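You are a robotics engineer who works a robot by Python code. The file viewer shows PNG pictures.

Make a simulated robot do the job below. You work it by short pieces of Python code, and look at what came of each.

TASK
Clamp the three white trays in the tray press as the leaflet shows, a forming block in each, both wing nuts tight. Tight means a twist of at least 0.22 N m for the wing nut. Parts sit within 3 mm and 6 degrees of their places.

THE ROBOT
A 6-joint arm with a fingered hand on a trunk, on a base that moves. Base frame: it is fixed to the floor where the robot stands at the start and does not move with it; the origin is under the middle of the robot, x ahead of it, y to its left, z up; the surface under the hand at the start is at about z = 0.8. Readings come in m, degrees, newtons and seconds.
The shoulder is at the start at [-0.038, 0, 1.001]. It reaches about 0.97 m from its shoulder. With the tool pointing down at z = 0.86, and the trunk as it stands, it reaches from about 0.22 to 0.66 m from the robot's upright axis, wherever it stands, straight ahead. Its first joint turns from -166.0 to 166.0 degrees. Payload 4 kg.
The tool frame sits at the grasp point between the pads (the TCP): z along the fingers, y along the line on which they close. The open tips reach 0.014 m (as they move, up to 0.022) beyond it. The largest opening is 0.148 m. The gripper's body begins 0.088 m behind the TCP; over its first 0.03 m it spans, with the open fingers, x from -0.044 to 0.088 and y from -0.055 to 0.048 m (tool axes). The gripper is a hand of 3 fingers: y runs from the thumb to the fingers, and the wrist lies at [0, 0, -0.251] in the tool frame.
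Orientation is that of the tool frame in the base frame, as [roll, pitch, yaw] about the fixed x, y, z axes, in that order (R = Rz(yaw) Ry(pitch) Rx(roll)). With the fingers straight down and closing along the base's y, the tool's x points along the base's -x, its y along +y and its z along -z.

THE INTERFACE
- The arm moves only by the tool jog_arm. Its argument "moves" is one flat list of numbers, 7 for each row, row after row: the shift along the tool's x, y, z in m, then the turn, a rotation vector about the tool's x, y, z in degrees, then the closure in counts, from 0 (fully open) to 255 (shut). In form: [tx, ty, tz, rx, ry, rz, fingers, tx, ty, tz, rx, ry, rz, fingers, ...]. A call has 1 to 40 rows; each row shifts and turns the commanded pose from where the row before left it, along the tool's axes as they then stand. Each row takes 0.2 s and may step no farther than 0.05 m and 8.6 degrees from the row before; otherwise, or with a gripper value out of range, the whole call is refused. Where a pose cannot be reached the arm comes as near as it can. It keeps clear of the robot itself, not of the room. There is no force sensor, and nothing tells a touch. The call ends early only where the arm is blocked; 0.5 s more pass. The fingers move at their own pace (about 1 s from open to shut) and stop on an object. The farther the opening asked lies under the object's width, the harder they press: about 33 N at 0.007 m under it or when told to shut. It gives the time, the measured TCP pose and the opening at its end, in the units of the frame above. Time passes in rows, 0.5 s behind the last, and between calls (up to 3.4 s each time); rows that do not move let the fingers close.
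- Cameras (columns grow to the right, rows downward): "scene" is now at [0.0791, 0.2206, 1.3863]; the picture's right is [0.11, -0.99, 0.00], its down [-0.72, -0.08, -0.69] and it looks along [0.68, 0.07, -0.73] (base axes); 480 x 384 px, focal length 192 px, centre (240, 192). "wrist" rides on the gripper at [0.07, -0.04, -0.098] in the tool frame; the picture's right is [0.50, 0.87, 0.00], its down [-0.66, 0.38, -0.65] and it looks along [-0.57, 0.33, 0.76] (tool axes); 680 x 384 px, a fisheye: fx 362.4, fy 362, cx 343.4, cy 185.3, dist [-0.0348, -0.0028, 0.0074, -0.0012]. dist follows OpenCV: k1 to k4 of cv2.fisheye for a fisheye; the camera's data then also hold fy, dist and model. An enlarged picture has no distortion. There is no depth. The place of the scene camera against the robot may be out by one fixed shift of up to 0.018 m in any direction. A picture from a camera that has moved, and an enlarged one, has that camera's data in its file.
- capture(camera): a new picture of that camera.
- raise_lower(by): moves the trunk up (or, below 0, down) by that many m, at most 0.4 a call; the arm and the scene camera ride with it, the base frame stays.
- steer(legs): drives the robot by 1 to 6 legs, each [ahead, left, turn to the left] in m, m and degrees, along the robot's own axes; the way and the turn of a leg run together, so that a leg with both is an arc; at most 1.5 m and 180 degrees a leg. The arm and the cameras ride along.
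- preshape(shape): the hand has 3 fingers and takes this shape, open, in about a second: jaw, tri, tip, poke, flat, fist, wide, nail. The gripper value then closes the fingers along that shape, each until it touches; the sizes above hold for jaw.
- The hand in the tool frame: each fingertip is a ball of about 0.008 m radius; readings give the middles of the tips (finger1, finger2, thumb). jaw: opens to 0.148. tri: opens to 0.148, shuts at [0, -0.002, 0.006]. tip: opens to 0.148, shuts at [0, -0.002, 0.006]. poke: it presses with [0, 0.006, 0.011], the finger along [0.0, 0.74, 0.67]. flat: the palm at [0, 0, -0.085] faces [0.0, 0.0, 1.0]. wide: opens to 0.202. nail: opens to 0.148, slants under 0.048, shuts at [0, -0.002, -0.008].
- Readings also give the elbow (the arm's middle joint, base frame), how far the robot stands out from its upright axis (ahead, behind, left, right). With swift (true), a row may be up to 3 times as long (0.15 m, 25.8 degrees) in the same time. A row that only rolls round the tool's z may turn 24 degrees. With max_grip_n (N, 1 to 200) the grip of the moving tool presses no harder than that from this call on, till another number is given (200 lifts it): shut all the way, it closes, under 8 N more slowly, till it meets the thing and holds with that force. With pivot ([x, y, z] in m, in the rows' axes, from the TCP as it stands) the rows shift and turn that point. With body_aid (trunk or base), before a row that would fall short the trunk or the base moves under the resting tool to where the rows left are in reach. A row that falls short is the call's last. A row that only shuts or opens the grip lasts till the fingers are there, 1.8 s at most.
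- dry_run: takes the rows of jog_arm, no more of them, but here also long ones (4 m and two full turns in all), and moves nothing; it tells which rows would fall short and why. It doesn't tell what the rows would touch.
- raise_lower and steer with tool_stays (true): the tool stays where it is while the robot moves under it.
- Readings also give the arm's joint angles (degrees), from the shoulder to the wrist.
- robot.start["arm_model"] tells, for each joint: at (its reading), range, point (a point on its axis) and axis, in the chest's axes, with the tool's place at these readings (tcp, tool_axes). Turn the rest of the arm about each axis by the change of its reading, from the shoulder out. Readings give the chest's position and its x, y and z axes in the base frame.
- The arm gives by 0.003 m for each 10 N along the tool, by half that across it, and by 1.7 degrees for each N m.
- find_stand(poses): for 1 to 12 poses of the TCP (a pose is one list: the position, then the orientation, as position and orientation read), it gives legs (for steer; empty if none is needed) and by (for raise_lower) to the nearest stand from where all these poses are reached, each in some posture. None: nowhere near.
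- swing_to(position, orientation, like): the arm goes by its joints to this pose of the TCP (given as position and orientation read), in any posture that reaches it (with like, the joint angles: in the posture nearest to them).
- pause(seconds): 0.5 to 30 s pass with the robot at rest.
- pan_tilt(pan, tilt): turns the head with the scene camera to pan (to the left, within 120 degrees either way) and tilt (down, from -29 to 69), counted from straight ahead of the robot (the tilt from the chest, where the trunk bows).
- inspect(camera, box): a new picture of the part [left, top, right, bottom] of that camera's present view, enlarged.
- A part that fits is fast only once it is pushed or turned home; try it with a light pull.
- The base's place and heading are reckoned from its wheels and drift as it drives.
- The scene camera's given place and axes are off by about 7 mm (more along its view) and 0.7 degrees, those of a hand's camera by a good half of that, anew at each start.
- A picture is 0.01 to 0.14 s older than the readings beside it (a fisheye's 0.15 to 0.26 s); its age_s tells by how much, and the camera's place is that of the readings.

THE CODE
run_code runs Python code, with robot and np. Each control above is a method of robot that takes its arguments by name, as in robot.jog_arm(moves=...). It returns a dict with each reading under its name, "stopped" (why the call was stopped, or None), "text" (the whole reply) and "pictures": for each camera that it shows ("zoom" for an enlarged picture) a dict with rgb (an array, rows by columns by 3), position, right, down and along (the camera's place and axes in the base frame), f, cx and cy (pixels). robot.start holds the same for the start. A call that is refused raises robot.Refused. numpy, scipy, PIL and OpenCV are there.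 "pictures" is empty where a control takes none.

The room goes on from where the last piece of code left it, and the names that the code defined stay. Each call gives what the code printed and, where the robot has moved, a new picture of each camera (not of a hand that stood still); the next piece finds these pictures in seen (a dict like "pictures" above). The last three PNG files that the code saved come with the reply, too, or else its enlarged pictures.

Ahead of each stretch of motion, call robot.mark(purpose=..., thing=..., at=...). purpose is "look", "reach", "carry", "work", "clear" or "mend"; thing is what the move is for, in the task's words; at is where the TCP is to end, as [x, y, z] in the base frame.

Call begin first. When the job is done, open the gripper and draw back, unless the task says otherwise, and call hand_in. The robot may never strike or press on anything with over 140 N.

Request:
begin()

```text
The code runs in /workdir/runs/start0.
clock: 0.0
position: [0.3265, -0.1131, 1.0569]
orientation: [179.9, 0.1, -180.0]
opening: 0.1479
shape: jaw
fingertips: [[0.0707, 0.0412, 0.0059], [-0.0709, 0.0404, 0.0063], [-0.0012, -0.0825, 0.0057]]
joint angles: [21.0, -10.3, 0.0, 107.1, 4.2, 72.7, -111.9]
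elbow: [0.009, 0.0118, 1.375]
trunk travel left (down, up): [-0.15, 0.167]
robot x, y, heading: [0.0006, -0.0007, -0.3]
stands out: [0.409, 0.316, 0.332, 0.26]
chest position: [-0.0676, 0.0003, 1.0067]
chest axes: [[0.9806, 0.0, -0.196], [0.0, 1.0, 0.0], [0.196, 0.0, 0.9806]]
head pan, tilt: [6.2, 46.7]
at 0 s; pictures: scene, wrist
```

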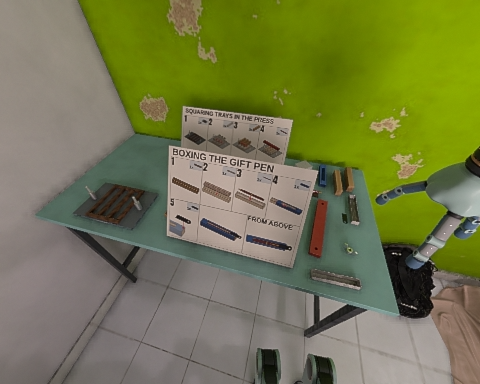

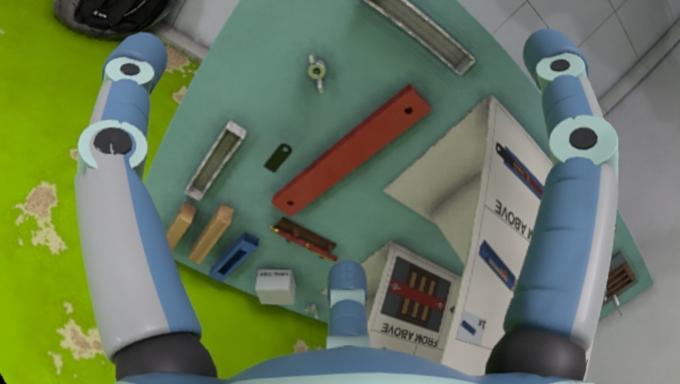

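```python
from PIL import Image
import pickle
print(robot.start.keys())
for k,v in robot.start['pictures'].items():
    print(k, {a:b for a,b in v.items() if a!='rgb'})
print(robot.start['arm_model'])
def save(p,name,s=1):
    im=Image.fromarray(p['rgb'].astype(np.uint8))
    if s!=1: im=im.resize((int(im.width*s),int(im.height*s)),Image.LANCZOS)
    im.save(name)
r=robot.inspect(camera='scene',box=[175,100,300,175])
z=r['pictures']['zoom']; print({a:b for a,b in z.items() if a!='rgb'}, z['rgb'].shape)
save(z,'a.png')
r=robot.inspect(camera='scene',box=[290,150,390,300]); save(r['pictures']['zoom'],'b.png')
r=robot.inspect(camera='scene',box=[60,165,170,240]); save(r['pictures']['zoom'],'c.png')
```

```text
dict_keys(['stopped', 'text', 'clock', 'position', 'orientation', 'opening', 'shape', 'fingertips', 'joint angles', 'elbow', 'trunk travel left (down, up)', 'robot x, y, heading', 'stands out', 'chest position', 'chest axes', 'head pan, tilt', 'pictures', 'arm_model'])
scene {'position': array([0.0791, 0.2206, 1.3863]), 'right': array([ 0.1083, -0.9941,  0.    ]), 'down': array([-0.7239, -0.0789, -0.6854]), 'along': array([ 0.6814,  0.0742, -0.7281]), 'f': 192.3, 'cx': 240.0, 'cy': 192.0, 'age_s': 0.045}
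wrist {'position': array([ 0.2558, -0.1537,  1.1542]), 'right': array([-5.004e-01,  8.658e-01,  3.000e-04]), 'down': array([0.6546, 0.3781, 0.6546]), 'along': array([ 0.5667,  0.3277, -0.756 ]), 'f': 362.4, 'cx': 343.4, 'cy': 185.3, 'fy': 362.0, 'dist': array([-0.0348, -0.0028,  0.0074, -0.0012]), 'model': 'fisheye', 'age_s': 0.236}
{'at': [21.01, -10.34, 0.0, 107.09, 4.22, 72.71, -111.89], 'range': [[-164.0, 164.0], [-84.0, 118.0], [0.0, 0.0], [2.0, 147.0], [-164.0, 164.0], [-115.0, 115.0], [-172.0, 172.0]], 'point': [[0.03, 0.0, -0.1675], [0.03, 0.0, 0.0], [0.0112, 0.0072, 0.1105], [0.0022, 0.0107, 0.3751], [0.1089, -0.0303, 0.3999], [0.3268, -0.114, 0.3722], [0.3405, -0.114, 0.3036]], 'axis': [[0.0, 0.0, -1.0], [0.3585, 0.9335, 0.0], [0.0, 0.0, 0.0], [0.3585, 0.9335, 0.0], [0.9271, -0.356, -0.1177], [0.3656, 0.9279, 0.0731], [0.1961, 0.0, -0.9806]], 'slides': [False, False, False, False, False, False, False], 'tcp': [0.3759, -0.114, 0.1264], 'tool_axes': [[-0.9806, 0.0, -0.1961], [0.0, 1.0, 0.0], [0.1961, 0.0, -0.9806]]}
{'position': array([0.0791, 0.2206, 1.3863]), 'right': array([ 0.1083, -0.9941,  0.    ]), 'down': array([-0.7239, -0.0789, -0.6854]), 'along': array([ 0.6814,  0.0742, -0.7281]), 'f': 738.4, 'cx': 249.6, 'cy': 401.3, 'age_s': 0.045} (384, 480, 3)
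at 0 s; pictures: a.png, b.png, c.png
```

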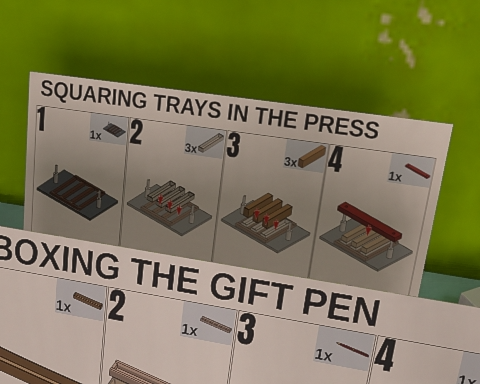

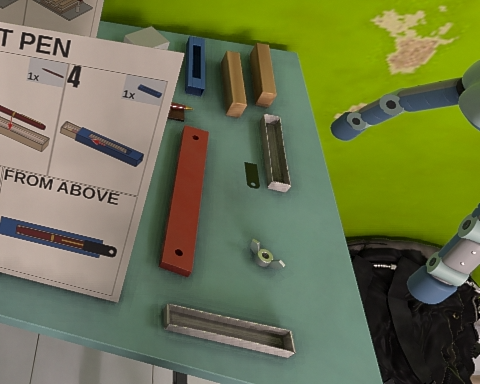

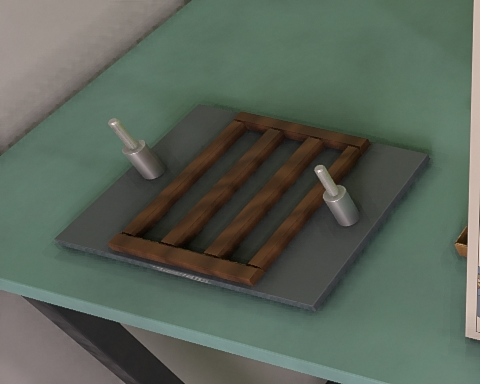

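```python
def zoom(cam,box,name=None,s=1):
    r=robot.inspect(camera=cam,box=[int(b) for b in box]); z=r['pictures']['zoom']
    if name: save(z,name,s)
    return z
z1=zoom('wrist',[350,230,480,370],'a.png',1.5)
z2=zoom('wrist',[150,100,370,330],'b.png',1.5)
z3=zoom('wrist',[250,0,500,150],'c.png',1.5)
```

```text
at 0 s; pictures: a.png, b.png, c.png
```

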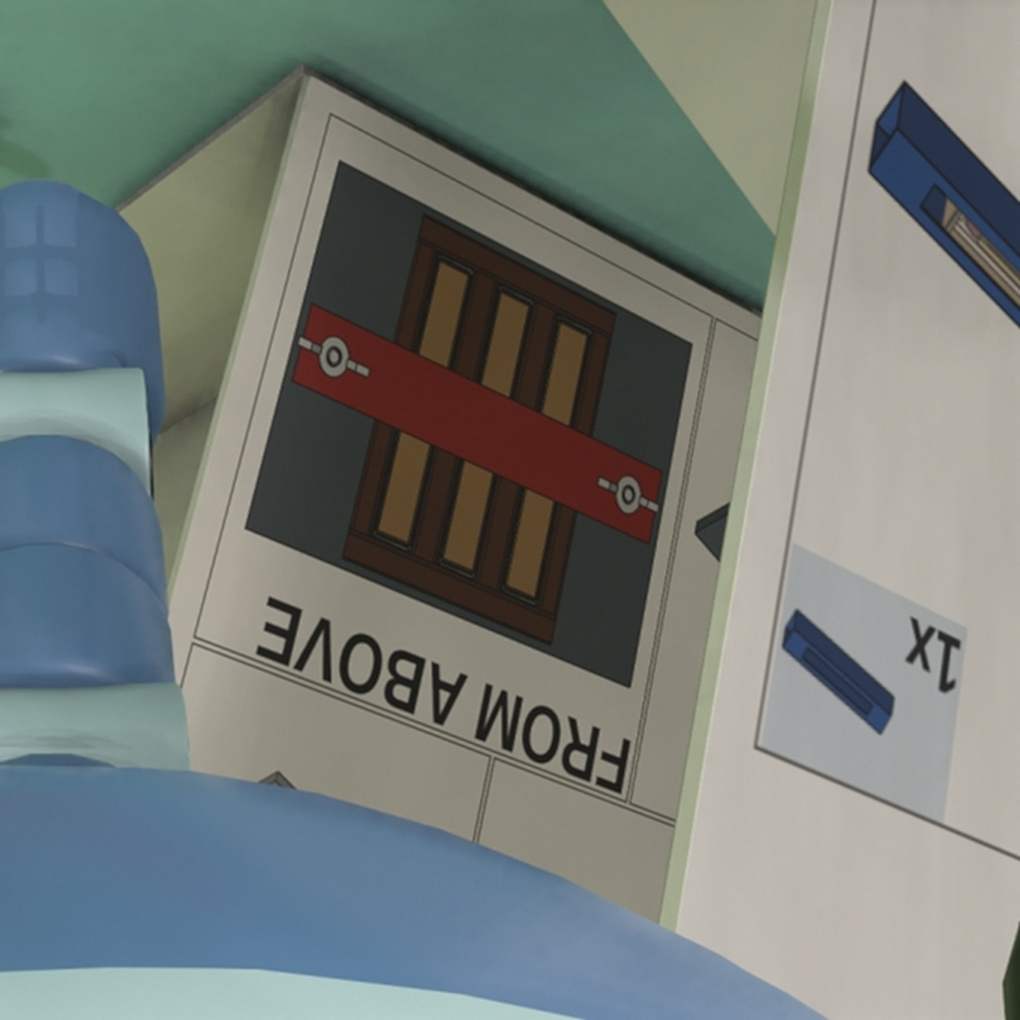

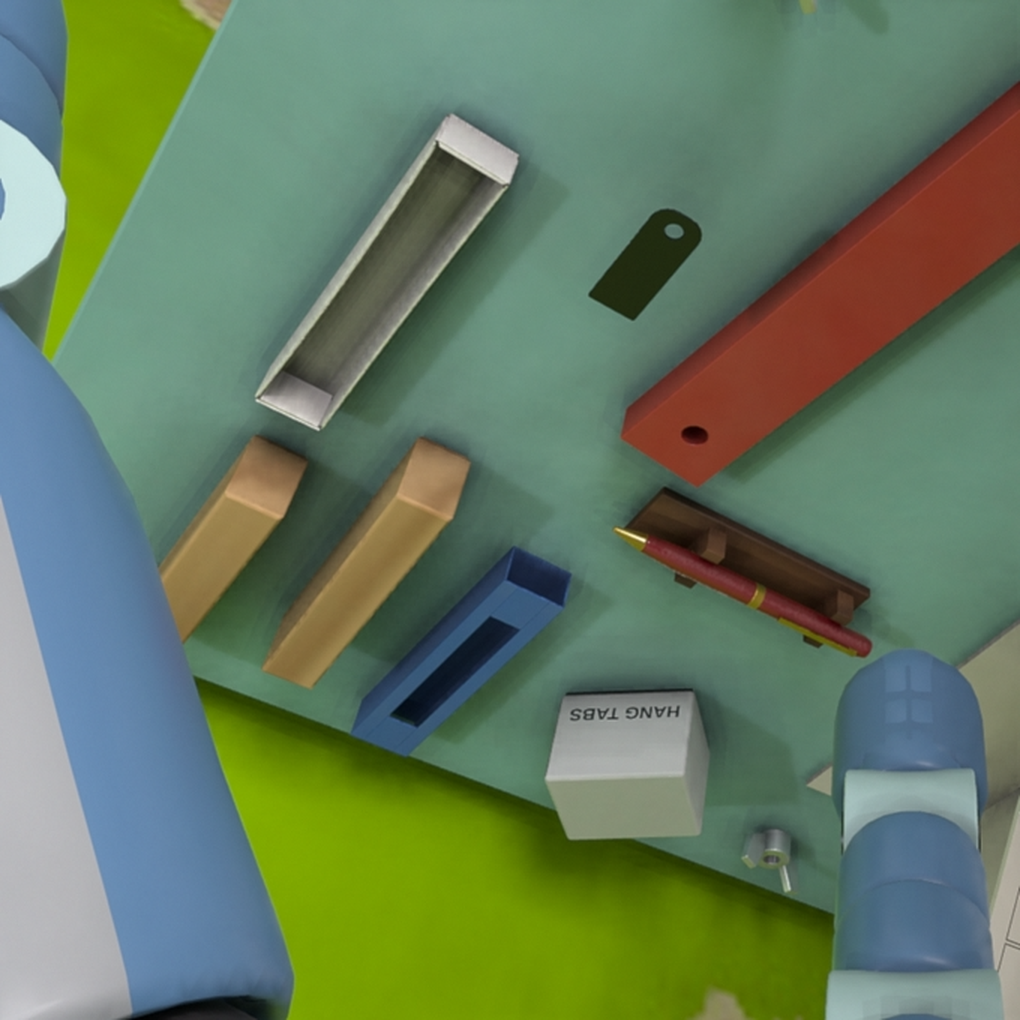

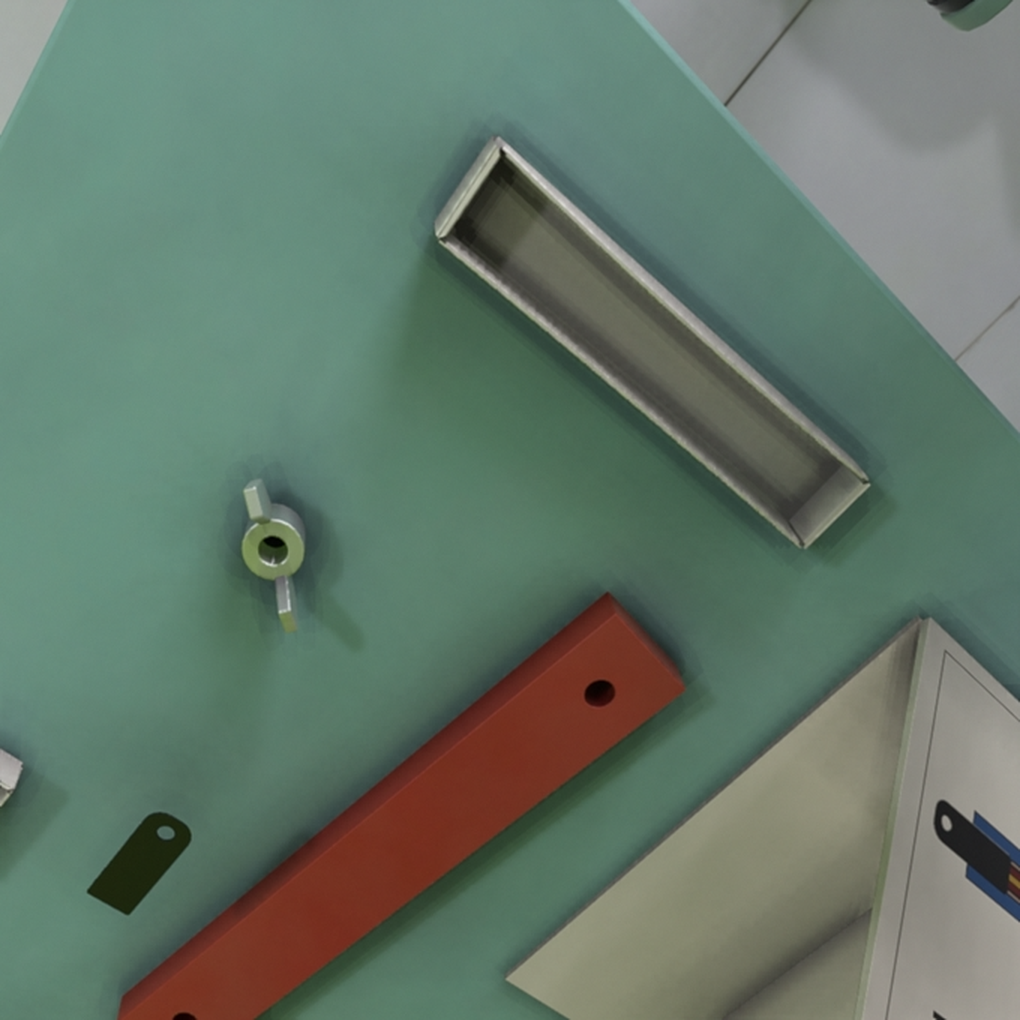

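```python
z=zoom('scene',[130,130,230,250],'a.png',2)
z=zoom('scene',[270,130,370,210],'b.png',2)
z=zoom('wrist',[560,200,680,340],'c.png',1.5)
```

```text
at 0 s; pictures: a.png, b.png, c.png
```

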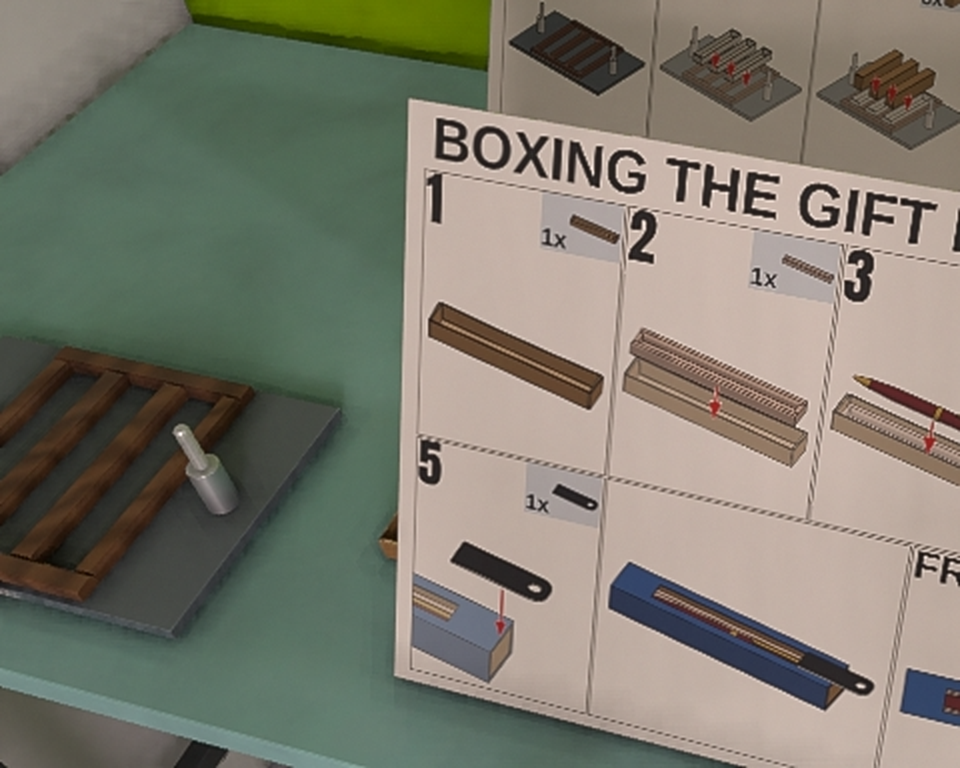

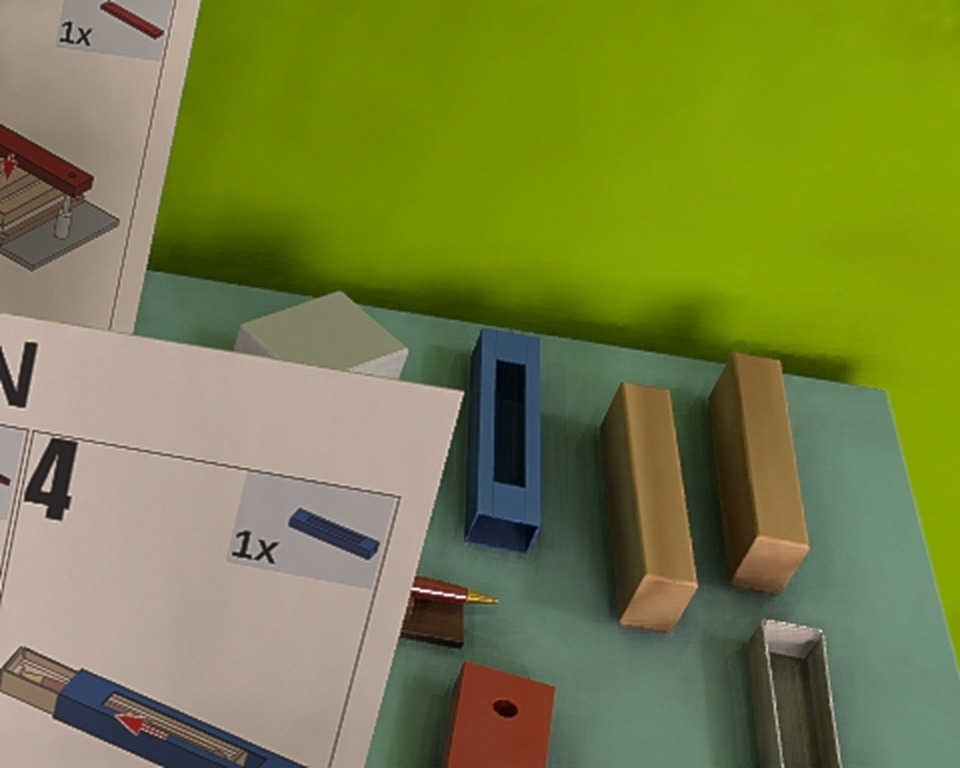

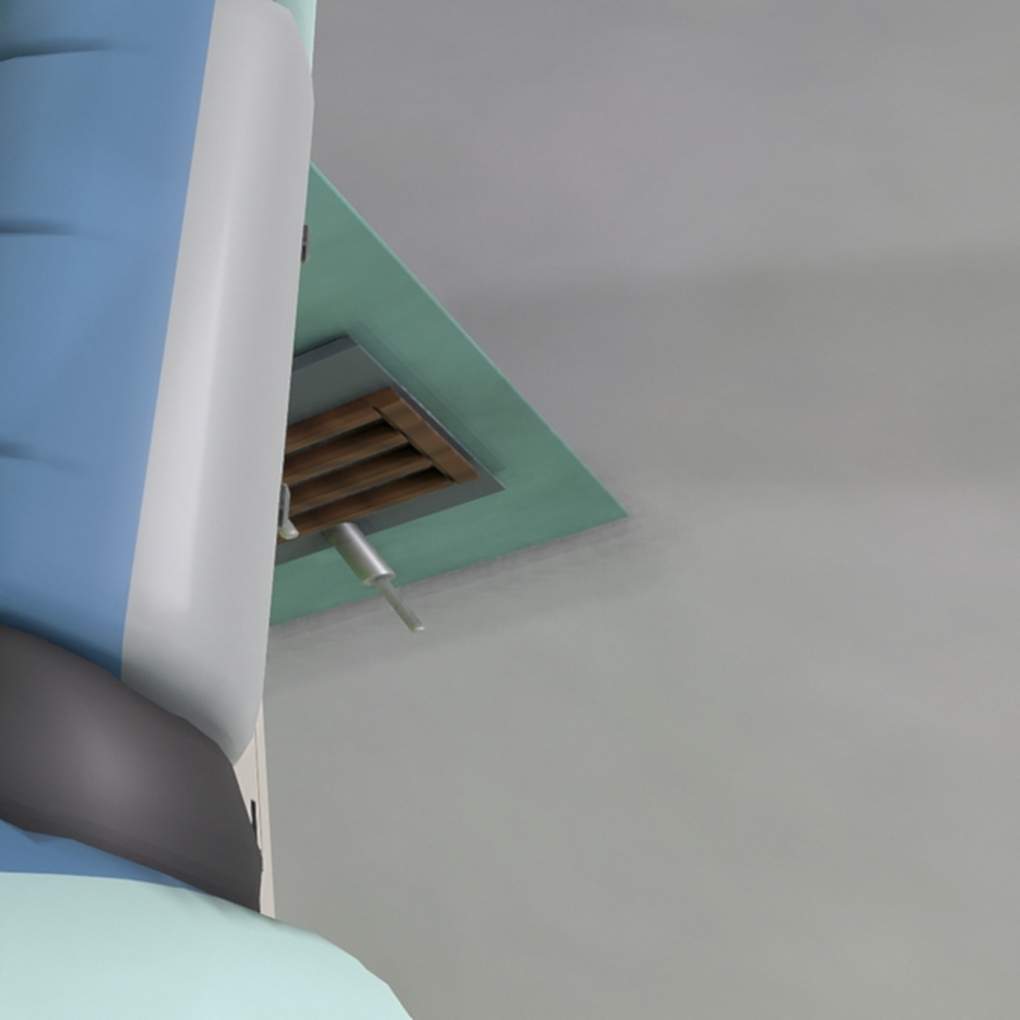

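```python
import cv2
from scipy.spatial.transform import Rotation as Rot
np.set_printoptions(precision=4,suppress=True,linewidth=150)
def ray(p,u,v):
    if p.get('model')=='fisheye':
        K=np.array([[p['f'],0,p['cx']],[0,p['fy'],p['cy']],[0,0,1.]])
        x,y=cv2.fisheye.undistortPoints(np.array([[[u,v]]],float),K,np.array(p['dist'],float))[0,0]
    else:
        x=(u-p['cx'])/p['f']; y=(v-p['cy'])/p.get('fy',p['f'])
    d=x*np.array(p['right'])+y*np.array(p['down'])+np.array(p['along'])
    return np.array(p['position'],float),d/np.linalg.norm(d)
def onz(p,u,v,z):
    o,d=ray(p,u,v); return o+d*(z-o[2])/d[2]
def proj(p,X):
    X=np.atleast_2d(X)-np.array(p['position'])
    c=np.stack([X@p['right'],X@p['down'],X@p['along']],1)
    if p.get('model')=='fisheye':
        r=np.hypot(c[:,0],c[:,1]); th=np.arctan2(r,c[:,2]); k=p['dist']
        td=th*(1+k[0]*th**2+k[1]*th**4+k[2]*th**6+k[3]*th**8)
        return np.stack([p['cx']+p['f']*td*c[:,0]/r,p['cy']+p['fy']*td*c[:,1]/r],1)
    return np.stack([p['cx']+p['f']*c[:,0]/c[:,2],p['cy']+p.get('fy',p['f'])*c[:,1]/c[:,2]],1)
def tri(*rays):
    A=np.zeros((3,3));b=np.zeros(3)
    for o,d in rays:
        M=np.eye(3)-np.outer(d,d);A+=M;b+=M@o
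    X=np.linalg.solve(A,b)
    return X,[float(np.linalg.norm(np.cross(X-o,d))) for o,d in rays]
S0=robot.start['pictures']['scene'];W0=robot.start['pictures']['wrist']
zs=zoom('scene',[290,150,390,300]); 
print({a:b for a,b in z3.items() if a!='rgb'},z3['rgb'].shape)
# correspondences
def R(p,u,v,s=1): return ray(p,u/s,v/s)
print('bar near hole',tri(R(zs,179,252),R(z3,599,692,1.5)))
print('bar far hole',tri(R(zs,195,138),R(z2,694,434,1.5)))
print('nut',tri(R(zs,265,256),R(z3,273,549,1.5)))
print('tab hole',tri(R(zs,253,184),R(z2,674,231,1.5)))
print('tray c',tri(R(zs,294,334),R(z3,438,237,1.5)))
for n,(u,v) in dict(tl=(36,214),tr=(398,315),br=(362,169),bl=(135,134)).items(): print(n,onz(S0,u,v,0.8))
for n,(u,v) in dict(leaf1L=(167,236),leaf1R=(293,268),press1=(73,213),press2=(132,230),press3=(158,193)).items(): print(n,onz(S0,u,v,0.8))
```

```text
{'position': array([ 0.2558, -0.1537,  1.1542]), 'right': array([-0.5004,  0.8658,  0.0003]), 'down': array([0.6546, 0.3781, 0.6546]), 'along': array([ 0.5667,  0.3277, -0.756 ]), 'f': 832.6, 'cx': 245.0, 'cy': 638.3, 'age_s': 0.236} (680, 680, 3)
bar near hole (array([0.3917, 0.0067, 0.8069]), [0.0057777644045182985, 0.005777764404518146])
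bar far hole (array([ 0.5877, -0.0468,  0.8048]), [0.005095310216801136, 0.005095310216801312])
nut (array([ 0.4021, -0.1023,  0.8023]), [0.004387602095969239, 0.004387602095969135])
tab hole (array([ 0.4867, -0.0949,  0.8366]), [0.00483797223642691, 0.0048379722364268645])
tray c (array([ 0.3068, -0.1047,  0.81  ]), [0.0023237024329638687, 0.002323702432963817])
tl [0.4307 1.0346 0.8   ]
tr [ 0.2336 -0.178   0.8   ]
br [ 0.8383 -0.2758  0.8   ]
bl [1.0244 0.9412 0.8   ]
leaf1L [0.3936 0.5078 0.8   ]
leaf1R [0.3286 0.085  0.8   ]
press1 [0.4502 0.8989 0.8   ]
press2 [0.4033 0.6395 0.8   ]
press3 [0.5851 0.6194 0.8   ]
at 0 s; pictures: 011_zoom.png
```

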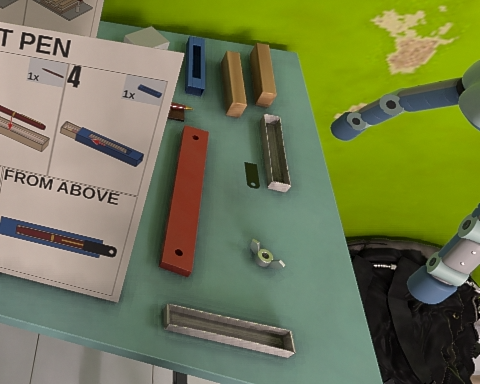

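```python
za=zoom('scene',[178,105,242,160],'a.png',2)
zb=zoom('scene',[232,110,296,165],'b.png',2)
save(S0,'c.png',2.5)
```

```text
at 0 s; pictures: a.png, b.png, c.png
```

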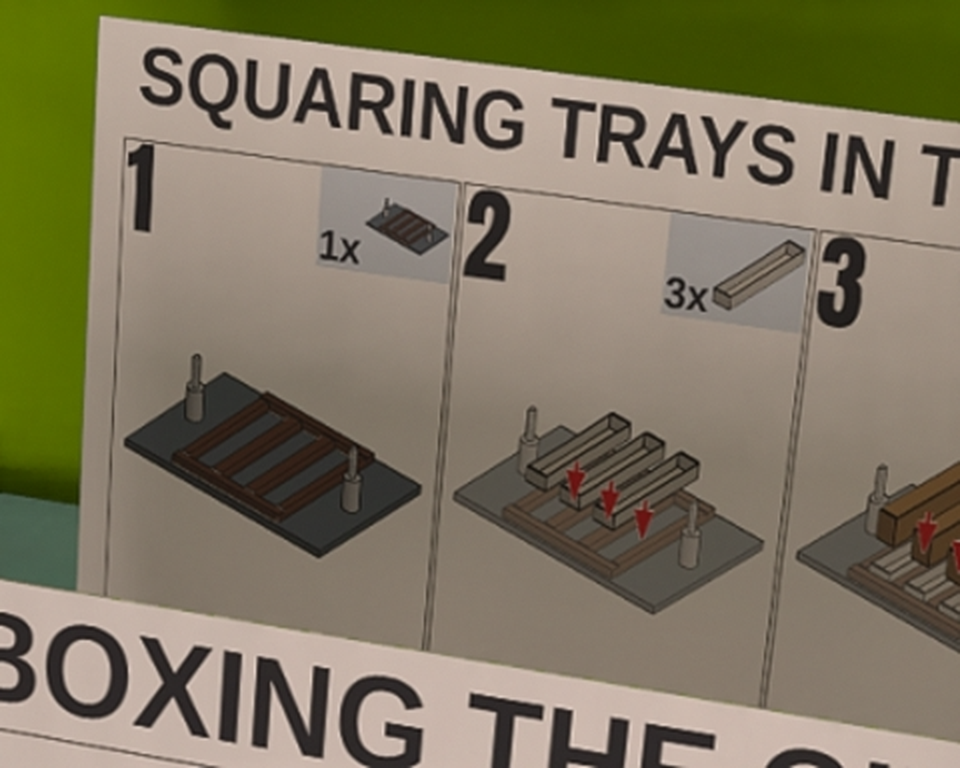

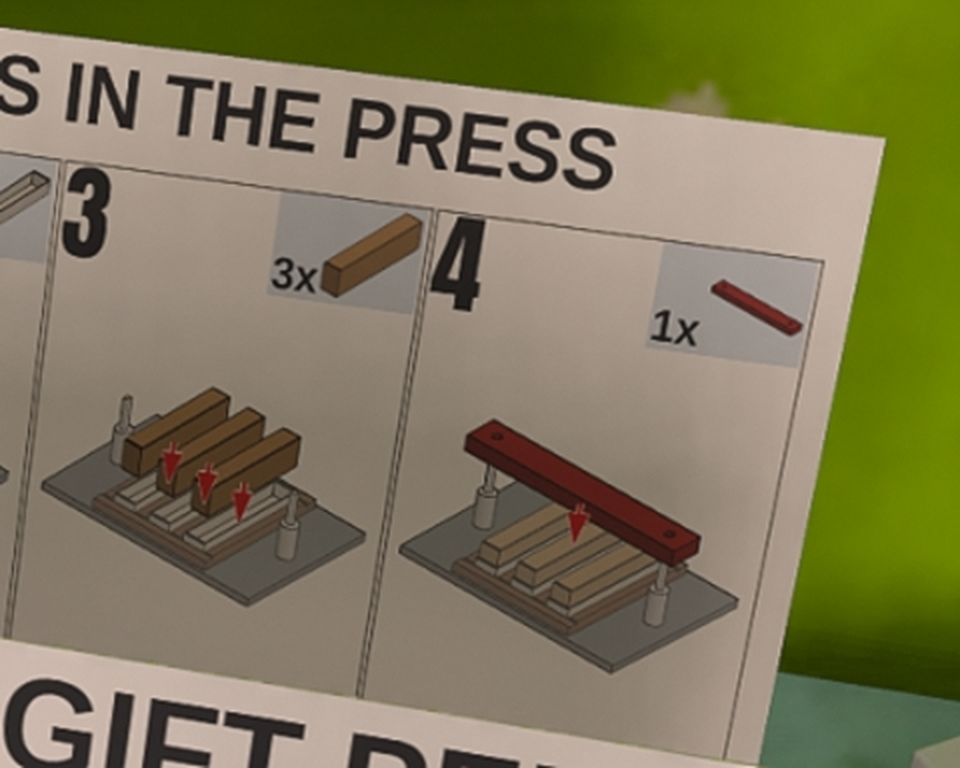

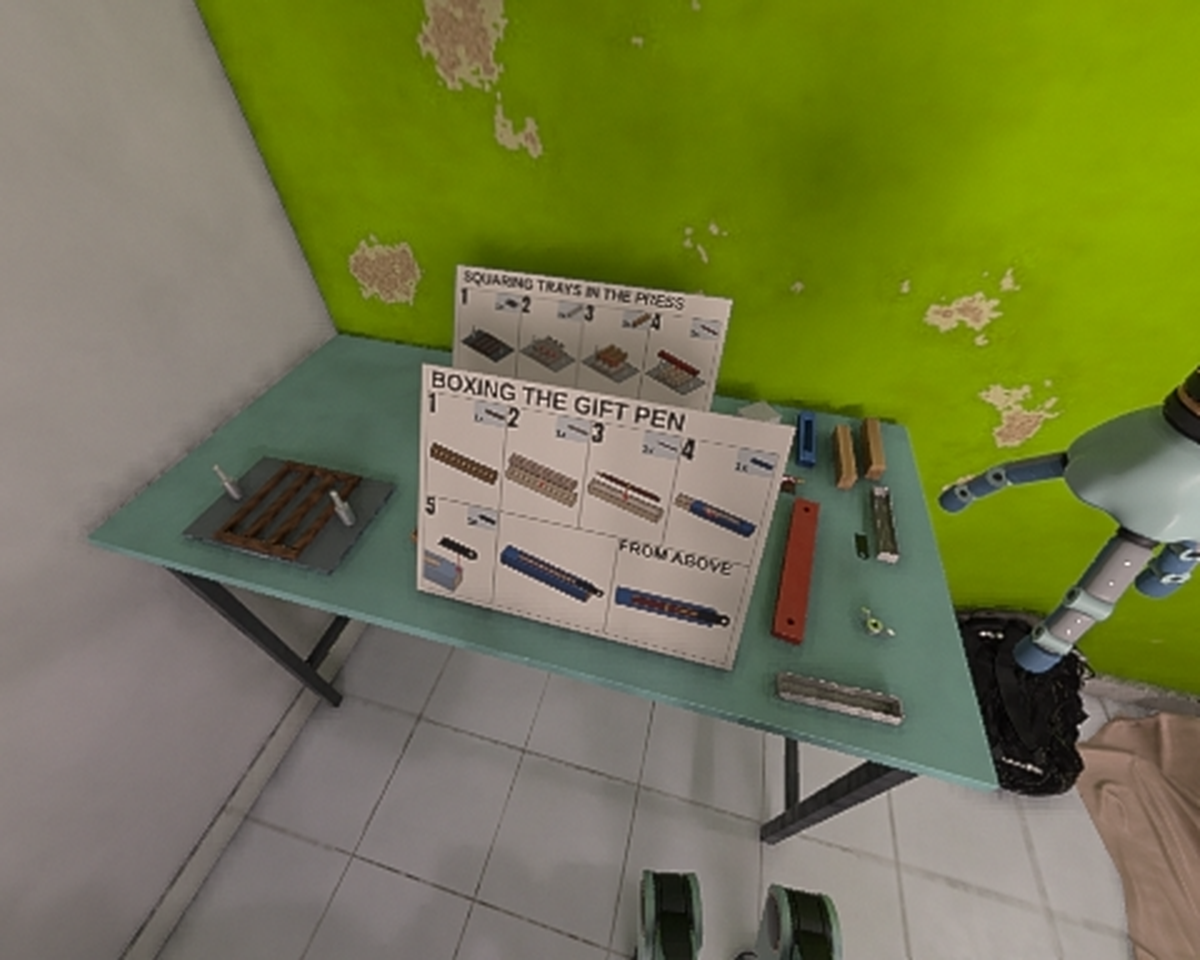

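```python
save(W0,'a.png',2)
zc=zoom('wrist',[360,70,600,380],'b.png',1.5)
```

```text
at 0 s; pictures: a.png, b.png
```

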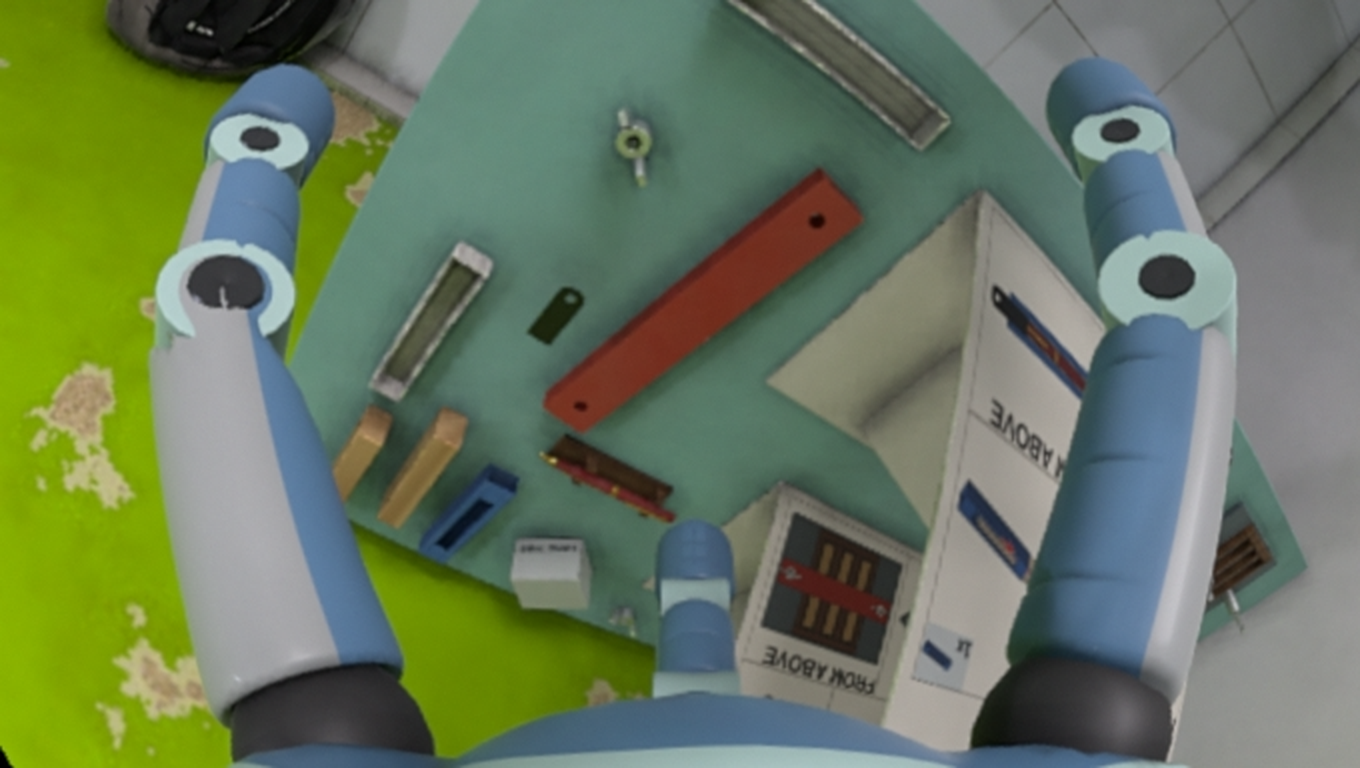

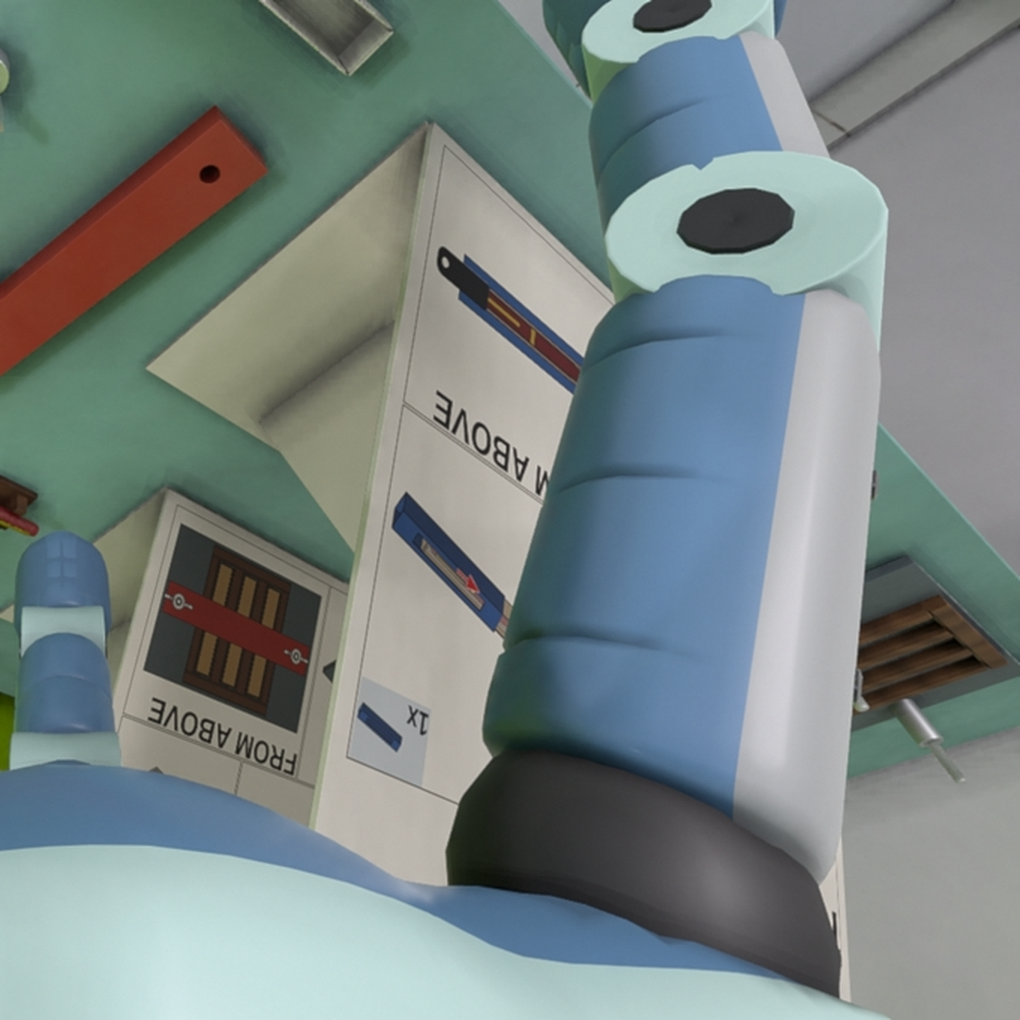

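```python
ZT=0.795
def W(u,v,z): return onz(W0,u/2,v/2,z)
print('front leaf BR',W(985,190,ZT),'foot back',W(768,383,ZT),'rear leaf BR',W(783,483,ZT),'rear foot back',W(642,583,ZT))
print('nut2',onz(z2,771/1.5,858/1.5,ZT+0.012),'box',[onz(z2,u/1.5,v/1.5,ZT) for u,v in[(565,693),(693,691)]])
print('table edges',W(478,0,ZT),W(290,350,ZT),W(350,520,ZT),W(655,645,ZT),W(910,0,ZT),W(1306,567,ZT))
A=onz(S0,418/2.5,590/2.5,ZT);B=onz(S0,733/2.5,669/2.5,ZT);e=(A-B)/np.linalg.norm(A-B);print(A,B,e)
def onplane(p,u,v,P,n):
    o,d=ray(p,u,v);return o+d*((P-o)@n)/(d@n)
print('front TR',onplane(S0,796/2.5,427/2.5,B,e),'TL',onplane(S0,423/2.5,364/2.5,A,e))
B2=W(783,483,ZT)
T=onplane(S0,732/2.5,300/2.5,B2,e);print('rear TR',T,'TL',onz(S0,457/2.5,265/2.5,T[2]))
print('kraft',onz(S0,415/2.5,540/2.5,ZT))
for k in ['left wall floor']:
    print([onz(S0,u/2.5,v/2.5,0) for u,v in [(180,955),(330,720),(340,703),(765,840),(645,875),(700,875),(770,890),(835,900)]])
```

```text
front leaf BR [0.3181 0.0825 0.795 ] foot back [0.5074 0.0545 0.795 ] rear leaf BR [0.5873 0.1237 0.795 ] rear foot back [0.7697 0.0958 0.795 ]
nut2 [0.8246 0.1056 0.807 ] box [array([ 0.7635, -0.028 ,  0.795 ]), array([0.7338, 0.0206, 0.795 ])]
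table edges [ 0.3649 -0.2111  0.795 ] [ 0.6509 -0.2552  0.795 ] [ 0.8328 -0.1725  0.795 ] [0.876  0.1658 0.795 ] [ 0.2559 -0.0242  0.795 ] [0.4005 0.9843 0.795 ]
[0.3963 0.5096 0.795 ] [0.3321 0.0832 0.795 ] [0.149  0.9888 0.    ]
front TR [0.4769 0.0613 1.064 ] TL [0.5512 0.4862 1.0608]
rear TR [1.0221 0.0581 0.9336] TL [1.1237 0.6557 0.9336]
kraft [0.4784 0.5454 0.795 ]
[array([-0.0476,  1.0736,  0.    ]), array([0.4148, 0.9889, 0.    ]), array([0.4595, 0.983 , 0.    ]), array([ 0.2762, -0.1435,  0.    ]), array([0.183 , 0.1308, 0.    ]), array([0.1963, 0.0087, 0.    ]), array([ 0.1872, -0.1434,  0.    ]), array([ 0.1856, -0.2816,  0.    ])]
at 0 s; pictures: none, as the robot has not moved
```

```python
zp=zoom('scene',[70,172,162,236],'a.png',2.5)
zt=zoom('wrist',[355,-20+20,485,85],'b.png',1.8)
zt2=zoom('scene',[298,245,378,309],'c.png',2.5)
for z in (zp,zt,zt2): print(z['f'],z['cx'],z['cy'],z['rgb'].shape)
```

```text
1003.3 887.0 129.4 (384, 480, 3)
1575.6 -52.2 1044.5 (680, 680, 3)
1153.8 -348.0 -318.0 (384, 480, 3)
at 0 s; pictures: a.png, b.png, c.png
```

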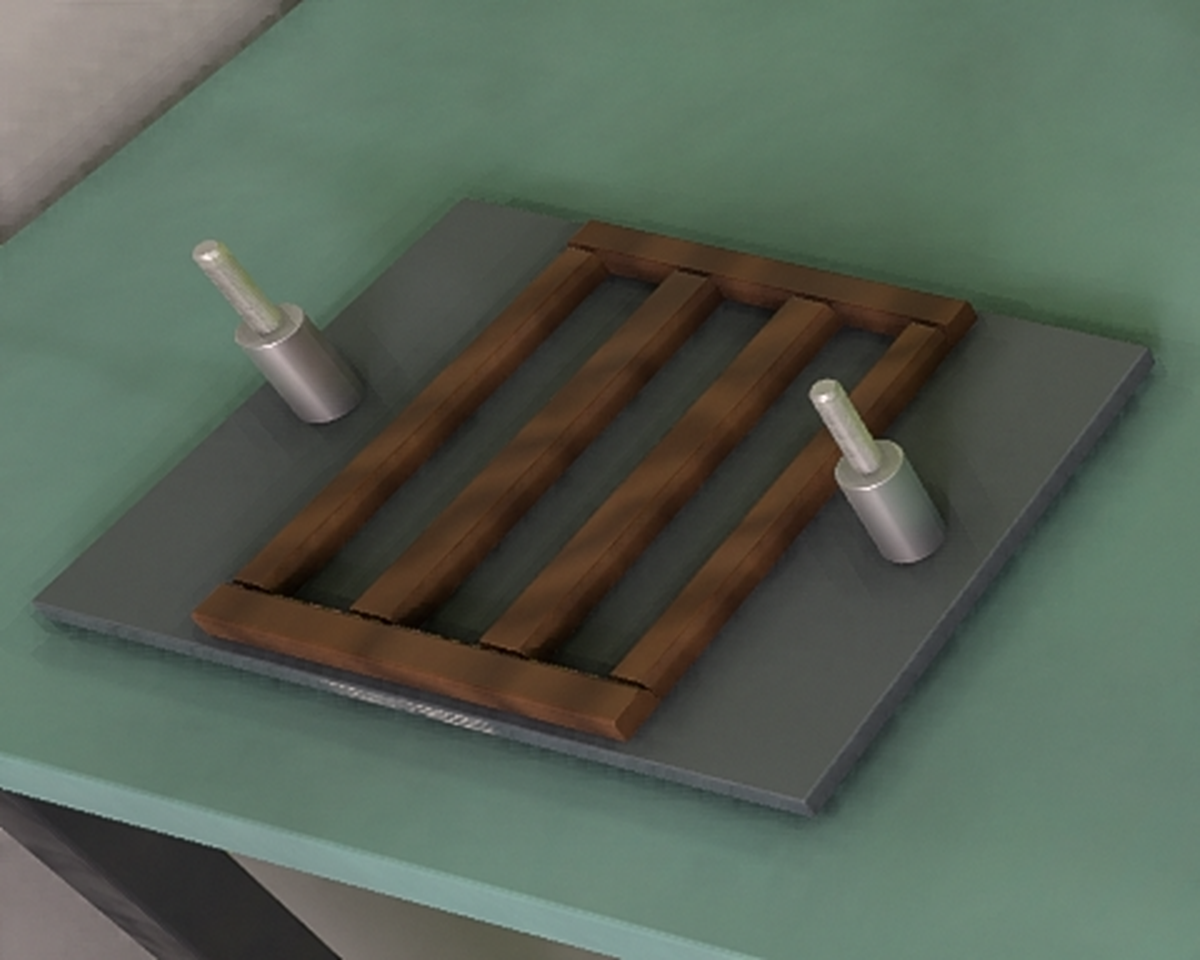

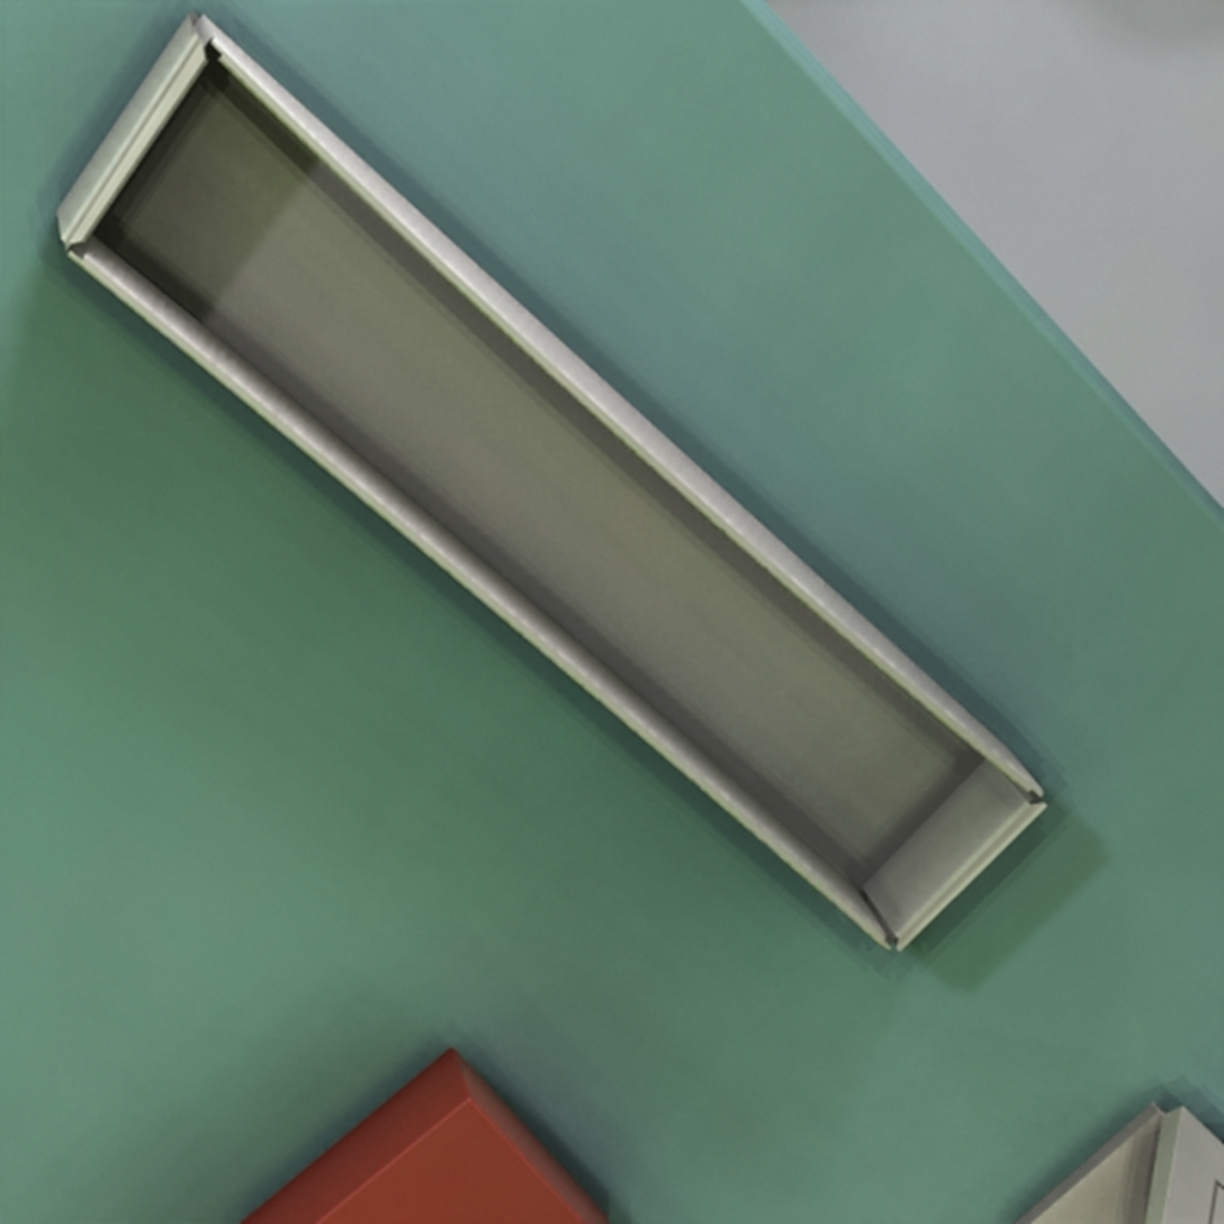

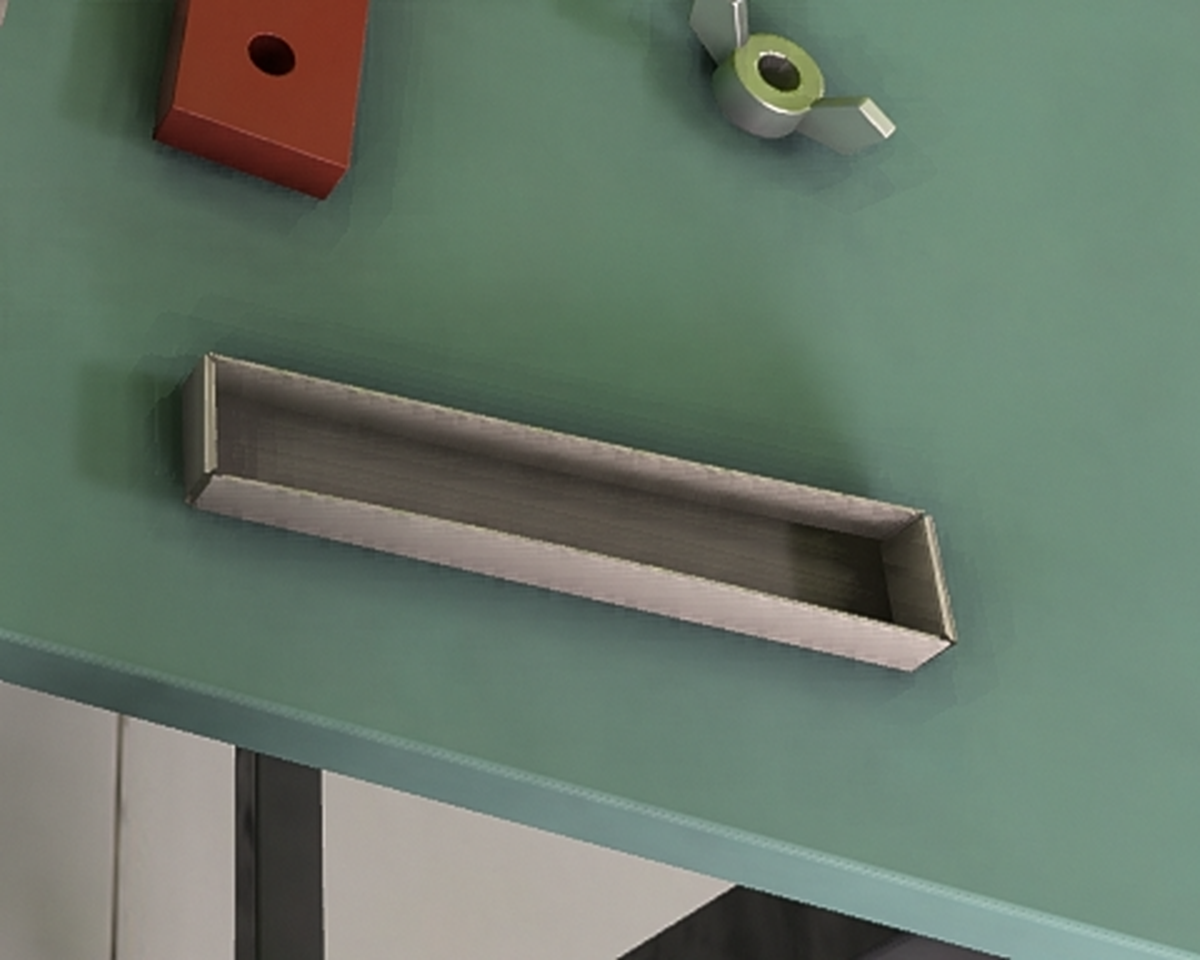

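```python
def P(p,s,u,v,z): return onz(p,u/s,v/s,z)
ZT=0.79
# tray rim
cw=[(208,35),(68,249),(896,949),(1046,802)]
cs=[(955,642),(930,513),(207,353),(209,475)]
for a,b in zip(cw,cs): print(tri(R(zt,*a,1.8),R(zt2,*b,2.5)))
for zz in (0.81,):
    c=np.array([P(zt,1.8,*a,zz) for a in cw]);print(c,np.linalg.norm(c-np.roll(c,1,0),axis=1))
    c=np.array([P(zt2,2.5,*a,zz) for a in cs]);print(c,np.linalg.norm(c-np.roll(c,1,0),axis=1))
# height: vertical edge
def vert(p,s,top,bot,zb):
    B=P(p,s,*bot,zb);o,d=R(p,*top,s);t=((B-o)[:2]@d[:2])/(d[:2]@d[:2]);return (o+t*d)[2]-zb,np.linalg.norm((o+t*d-B)[:2])
print('tray h',vert(zt2,2.5,(955,642),(913,672),ZT),vert(zt2,2.5,(207,353),(183,382),ZT))
print('bar h',vert(zt2,2.5,(174,107),(153,137),ZT),vert(zt2,2.5,(348,166),(324,199),ZT))
zpl=ZT+0.008
pl=np.array([P(zp,2.5,*a,zpl) for a in [(33,604),(805,802),(1150,350),(465,199)]]);print(pl,np.linalg.norm(pl-np.roll(pl,1,0),axis=1))
print('plate t',vert(zp,2.5,(805,802),(812,814),ZT))
print('stud',vert(zp,2.5,(825,389),(911,535),zpl),vert(zp,2.5,(869,466),(911,535),zpl),vert(zp,2.5,(207,252),(330,396),zpl),vert(zp,2.5,(269,326),(330,396),zpl))
s1=P(zp,2.5,911,535,zpl);s2=P(zp,2.5,330,396,zpl);print(s1,s2,np.linalg.norm(s1-s2))
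print('rail h',vert(zp,2.5,(615,724),(627,741),zpl))
zr=zpl+0.01
r_=np.array([P(zp,2.5,*a,zr) for a in [(233,581),(261,589),(351,610),(386,619),(479,642),(517,652),(612,676),(645,686)]]);print(r_,np.linalg.norm(np.diff(r_,axis=0),axis=1))
print('bar holes',np.linalg.norm(onz(z3,599/1.5,692/1.5,ZT+0.016)-onz(z2,694/1.5,434/1.5,ZT+0.016)))
```

```text
(array([ 0.2852, -0.1013,  0.8091]), [0.004140157796465608, 0.004140157796465712])
(array([ 0.3088, -0.1036,  0.8093]), [0.003989515375710819, 0.003989515375710697])
(array([0.3245, 0.0296, 0.8069]), [0.005468715320912435, 0.00546871532091246])
(array([0.3009, 0.0325, 0.8067]), [0.004995137028231614, 0.004995137028231692])
[[ 0.2813 -0.1031  0.81  ]
 [ 0.3049 -0.1052  0.81  ]
 [ 0.3186  0.0256  0.81  ]
 [ 0.2958  0.0285  0.81  ]] [0.1324 0.0237 0.1315 0.023 ]
[[ 0.2889 -0.0995  0.81  ]
 [ 0.3125 -0.1022  0.81  ]
 [ 0.3288  0.0315  0.81  ]
 [ 0.3047  0.0346  0.81  ]] [0.135  0.0238 0.1347 0.0243]
tray h (np.float64(0.017635029778033884), np.float64(7.333976189169104e-05)) (np.float64(0.016089886684165333), np.float64(0.0006065710043389751))
bar h (np.float64(0.015080716129388216), np.float64(0.0006356913252934946)) (np.float64(0.016226076475232554), np.float64(0.00016791310636235182))
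[[0.4491 0.9013 0.798 ]
 [0.4095 0.6446 0.798 ]
 [0.5813 0.6178 0.798 ]
 [0.623  0.8755 0.798 ]] [0.1758 0.2598 0.1739 0.2611]
plate t (np.float64(0.005620922350945912), np.float64(0.000384685719073402))
stud (np.float64(0.06496325722462559), np.float64(0.0005864060896445236)) (np.float64(0.03198397690475496), np.float64(1.4534592984916622e-05)) (np.float64(0.06456900674699628), np.float64(0.0008271851095982605)) (np.float64(0.03258567545468427), np.float64(0.000657947554903285))
[0.5013 0.6588 0.798 ] [0.5345 0.8656 0.798 ] 0.20947752456448368
rail h (np.float64(0.00793262682678042), np.float64(0.00035096055515798733))
[[0.4567 0.8381 0.808 ]
 [0.4549 0.8282 0.808 ]
 [0.4507 0.7979 0.808 ]
 [0.4488 0.786  0.808 ]
 [0.4441 0.755  0.808 ]
 [0.442  0.7423 0.808 ]
 [0.4371 0.7112 0.808 ]
 [0.4349 0.7002 0.808 ]] [0.0101 0.0307 0.012  0.0314 0.0128 0.0315 0.0112]
bar holes 0.20069659786803287
at 0 s; pictures: none, as the robot has not moved
```

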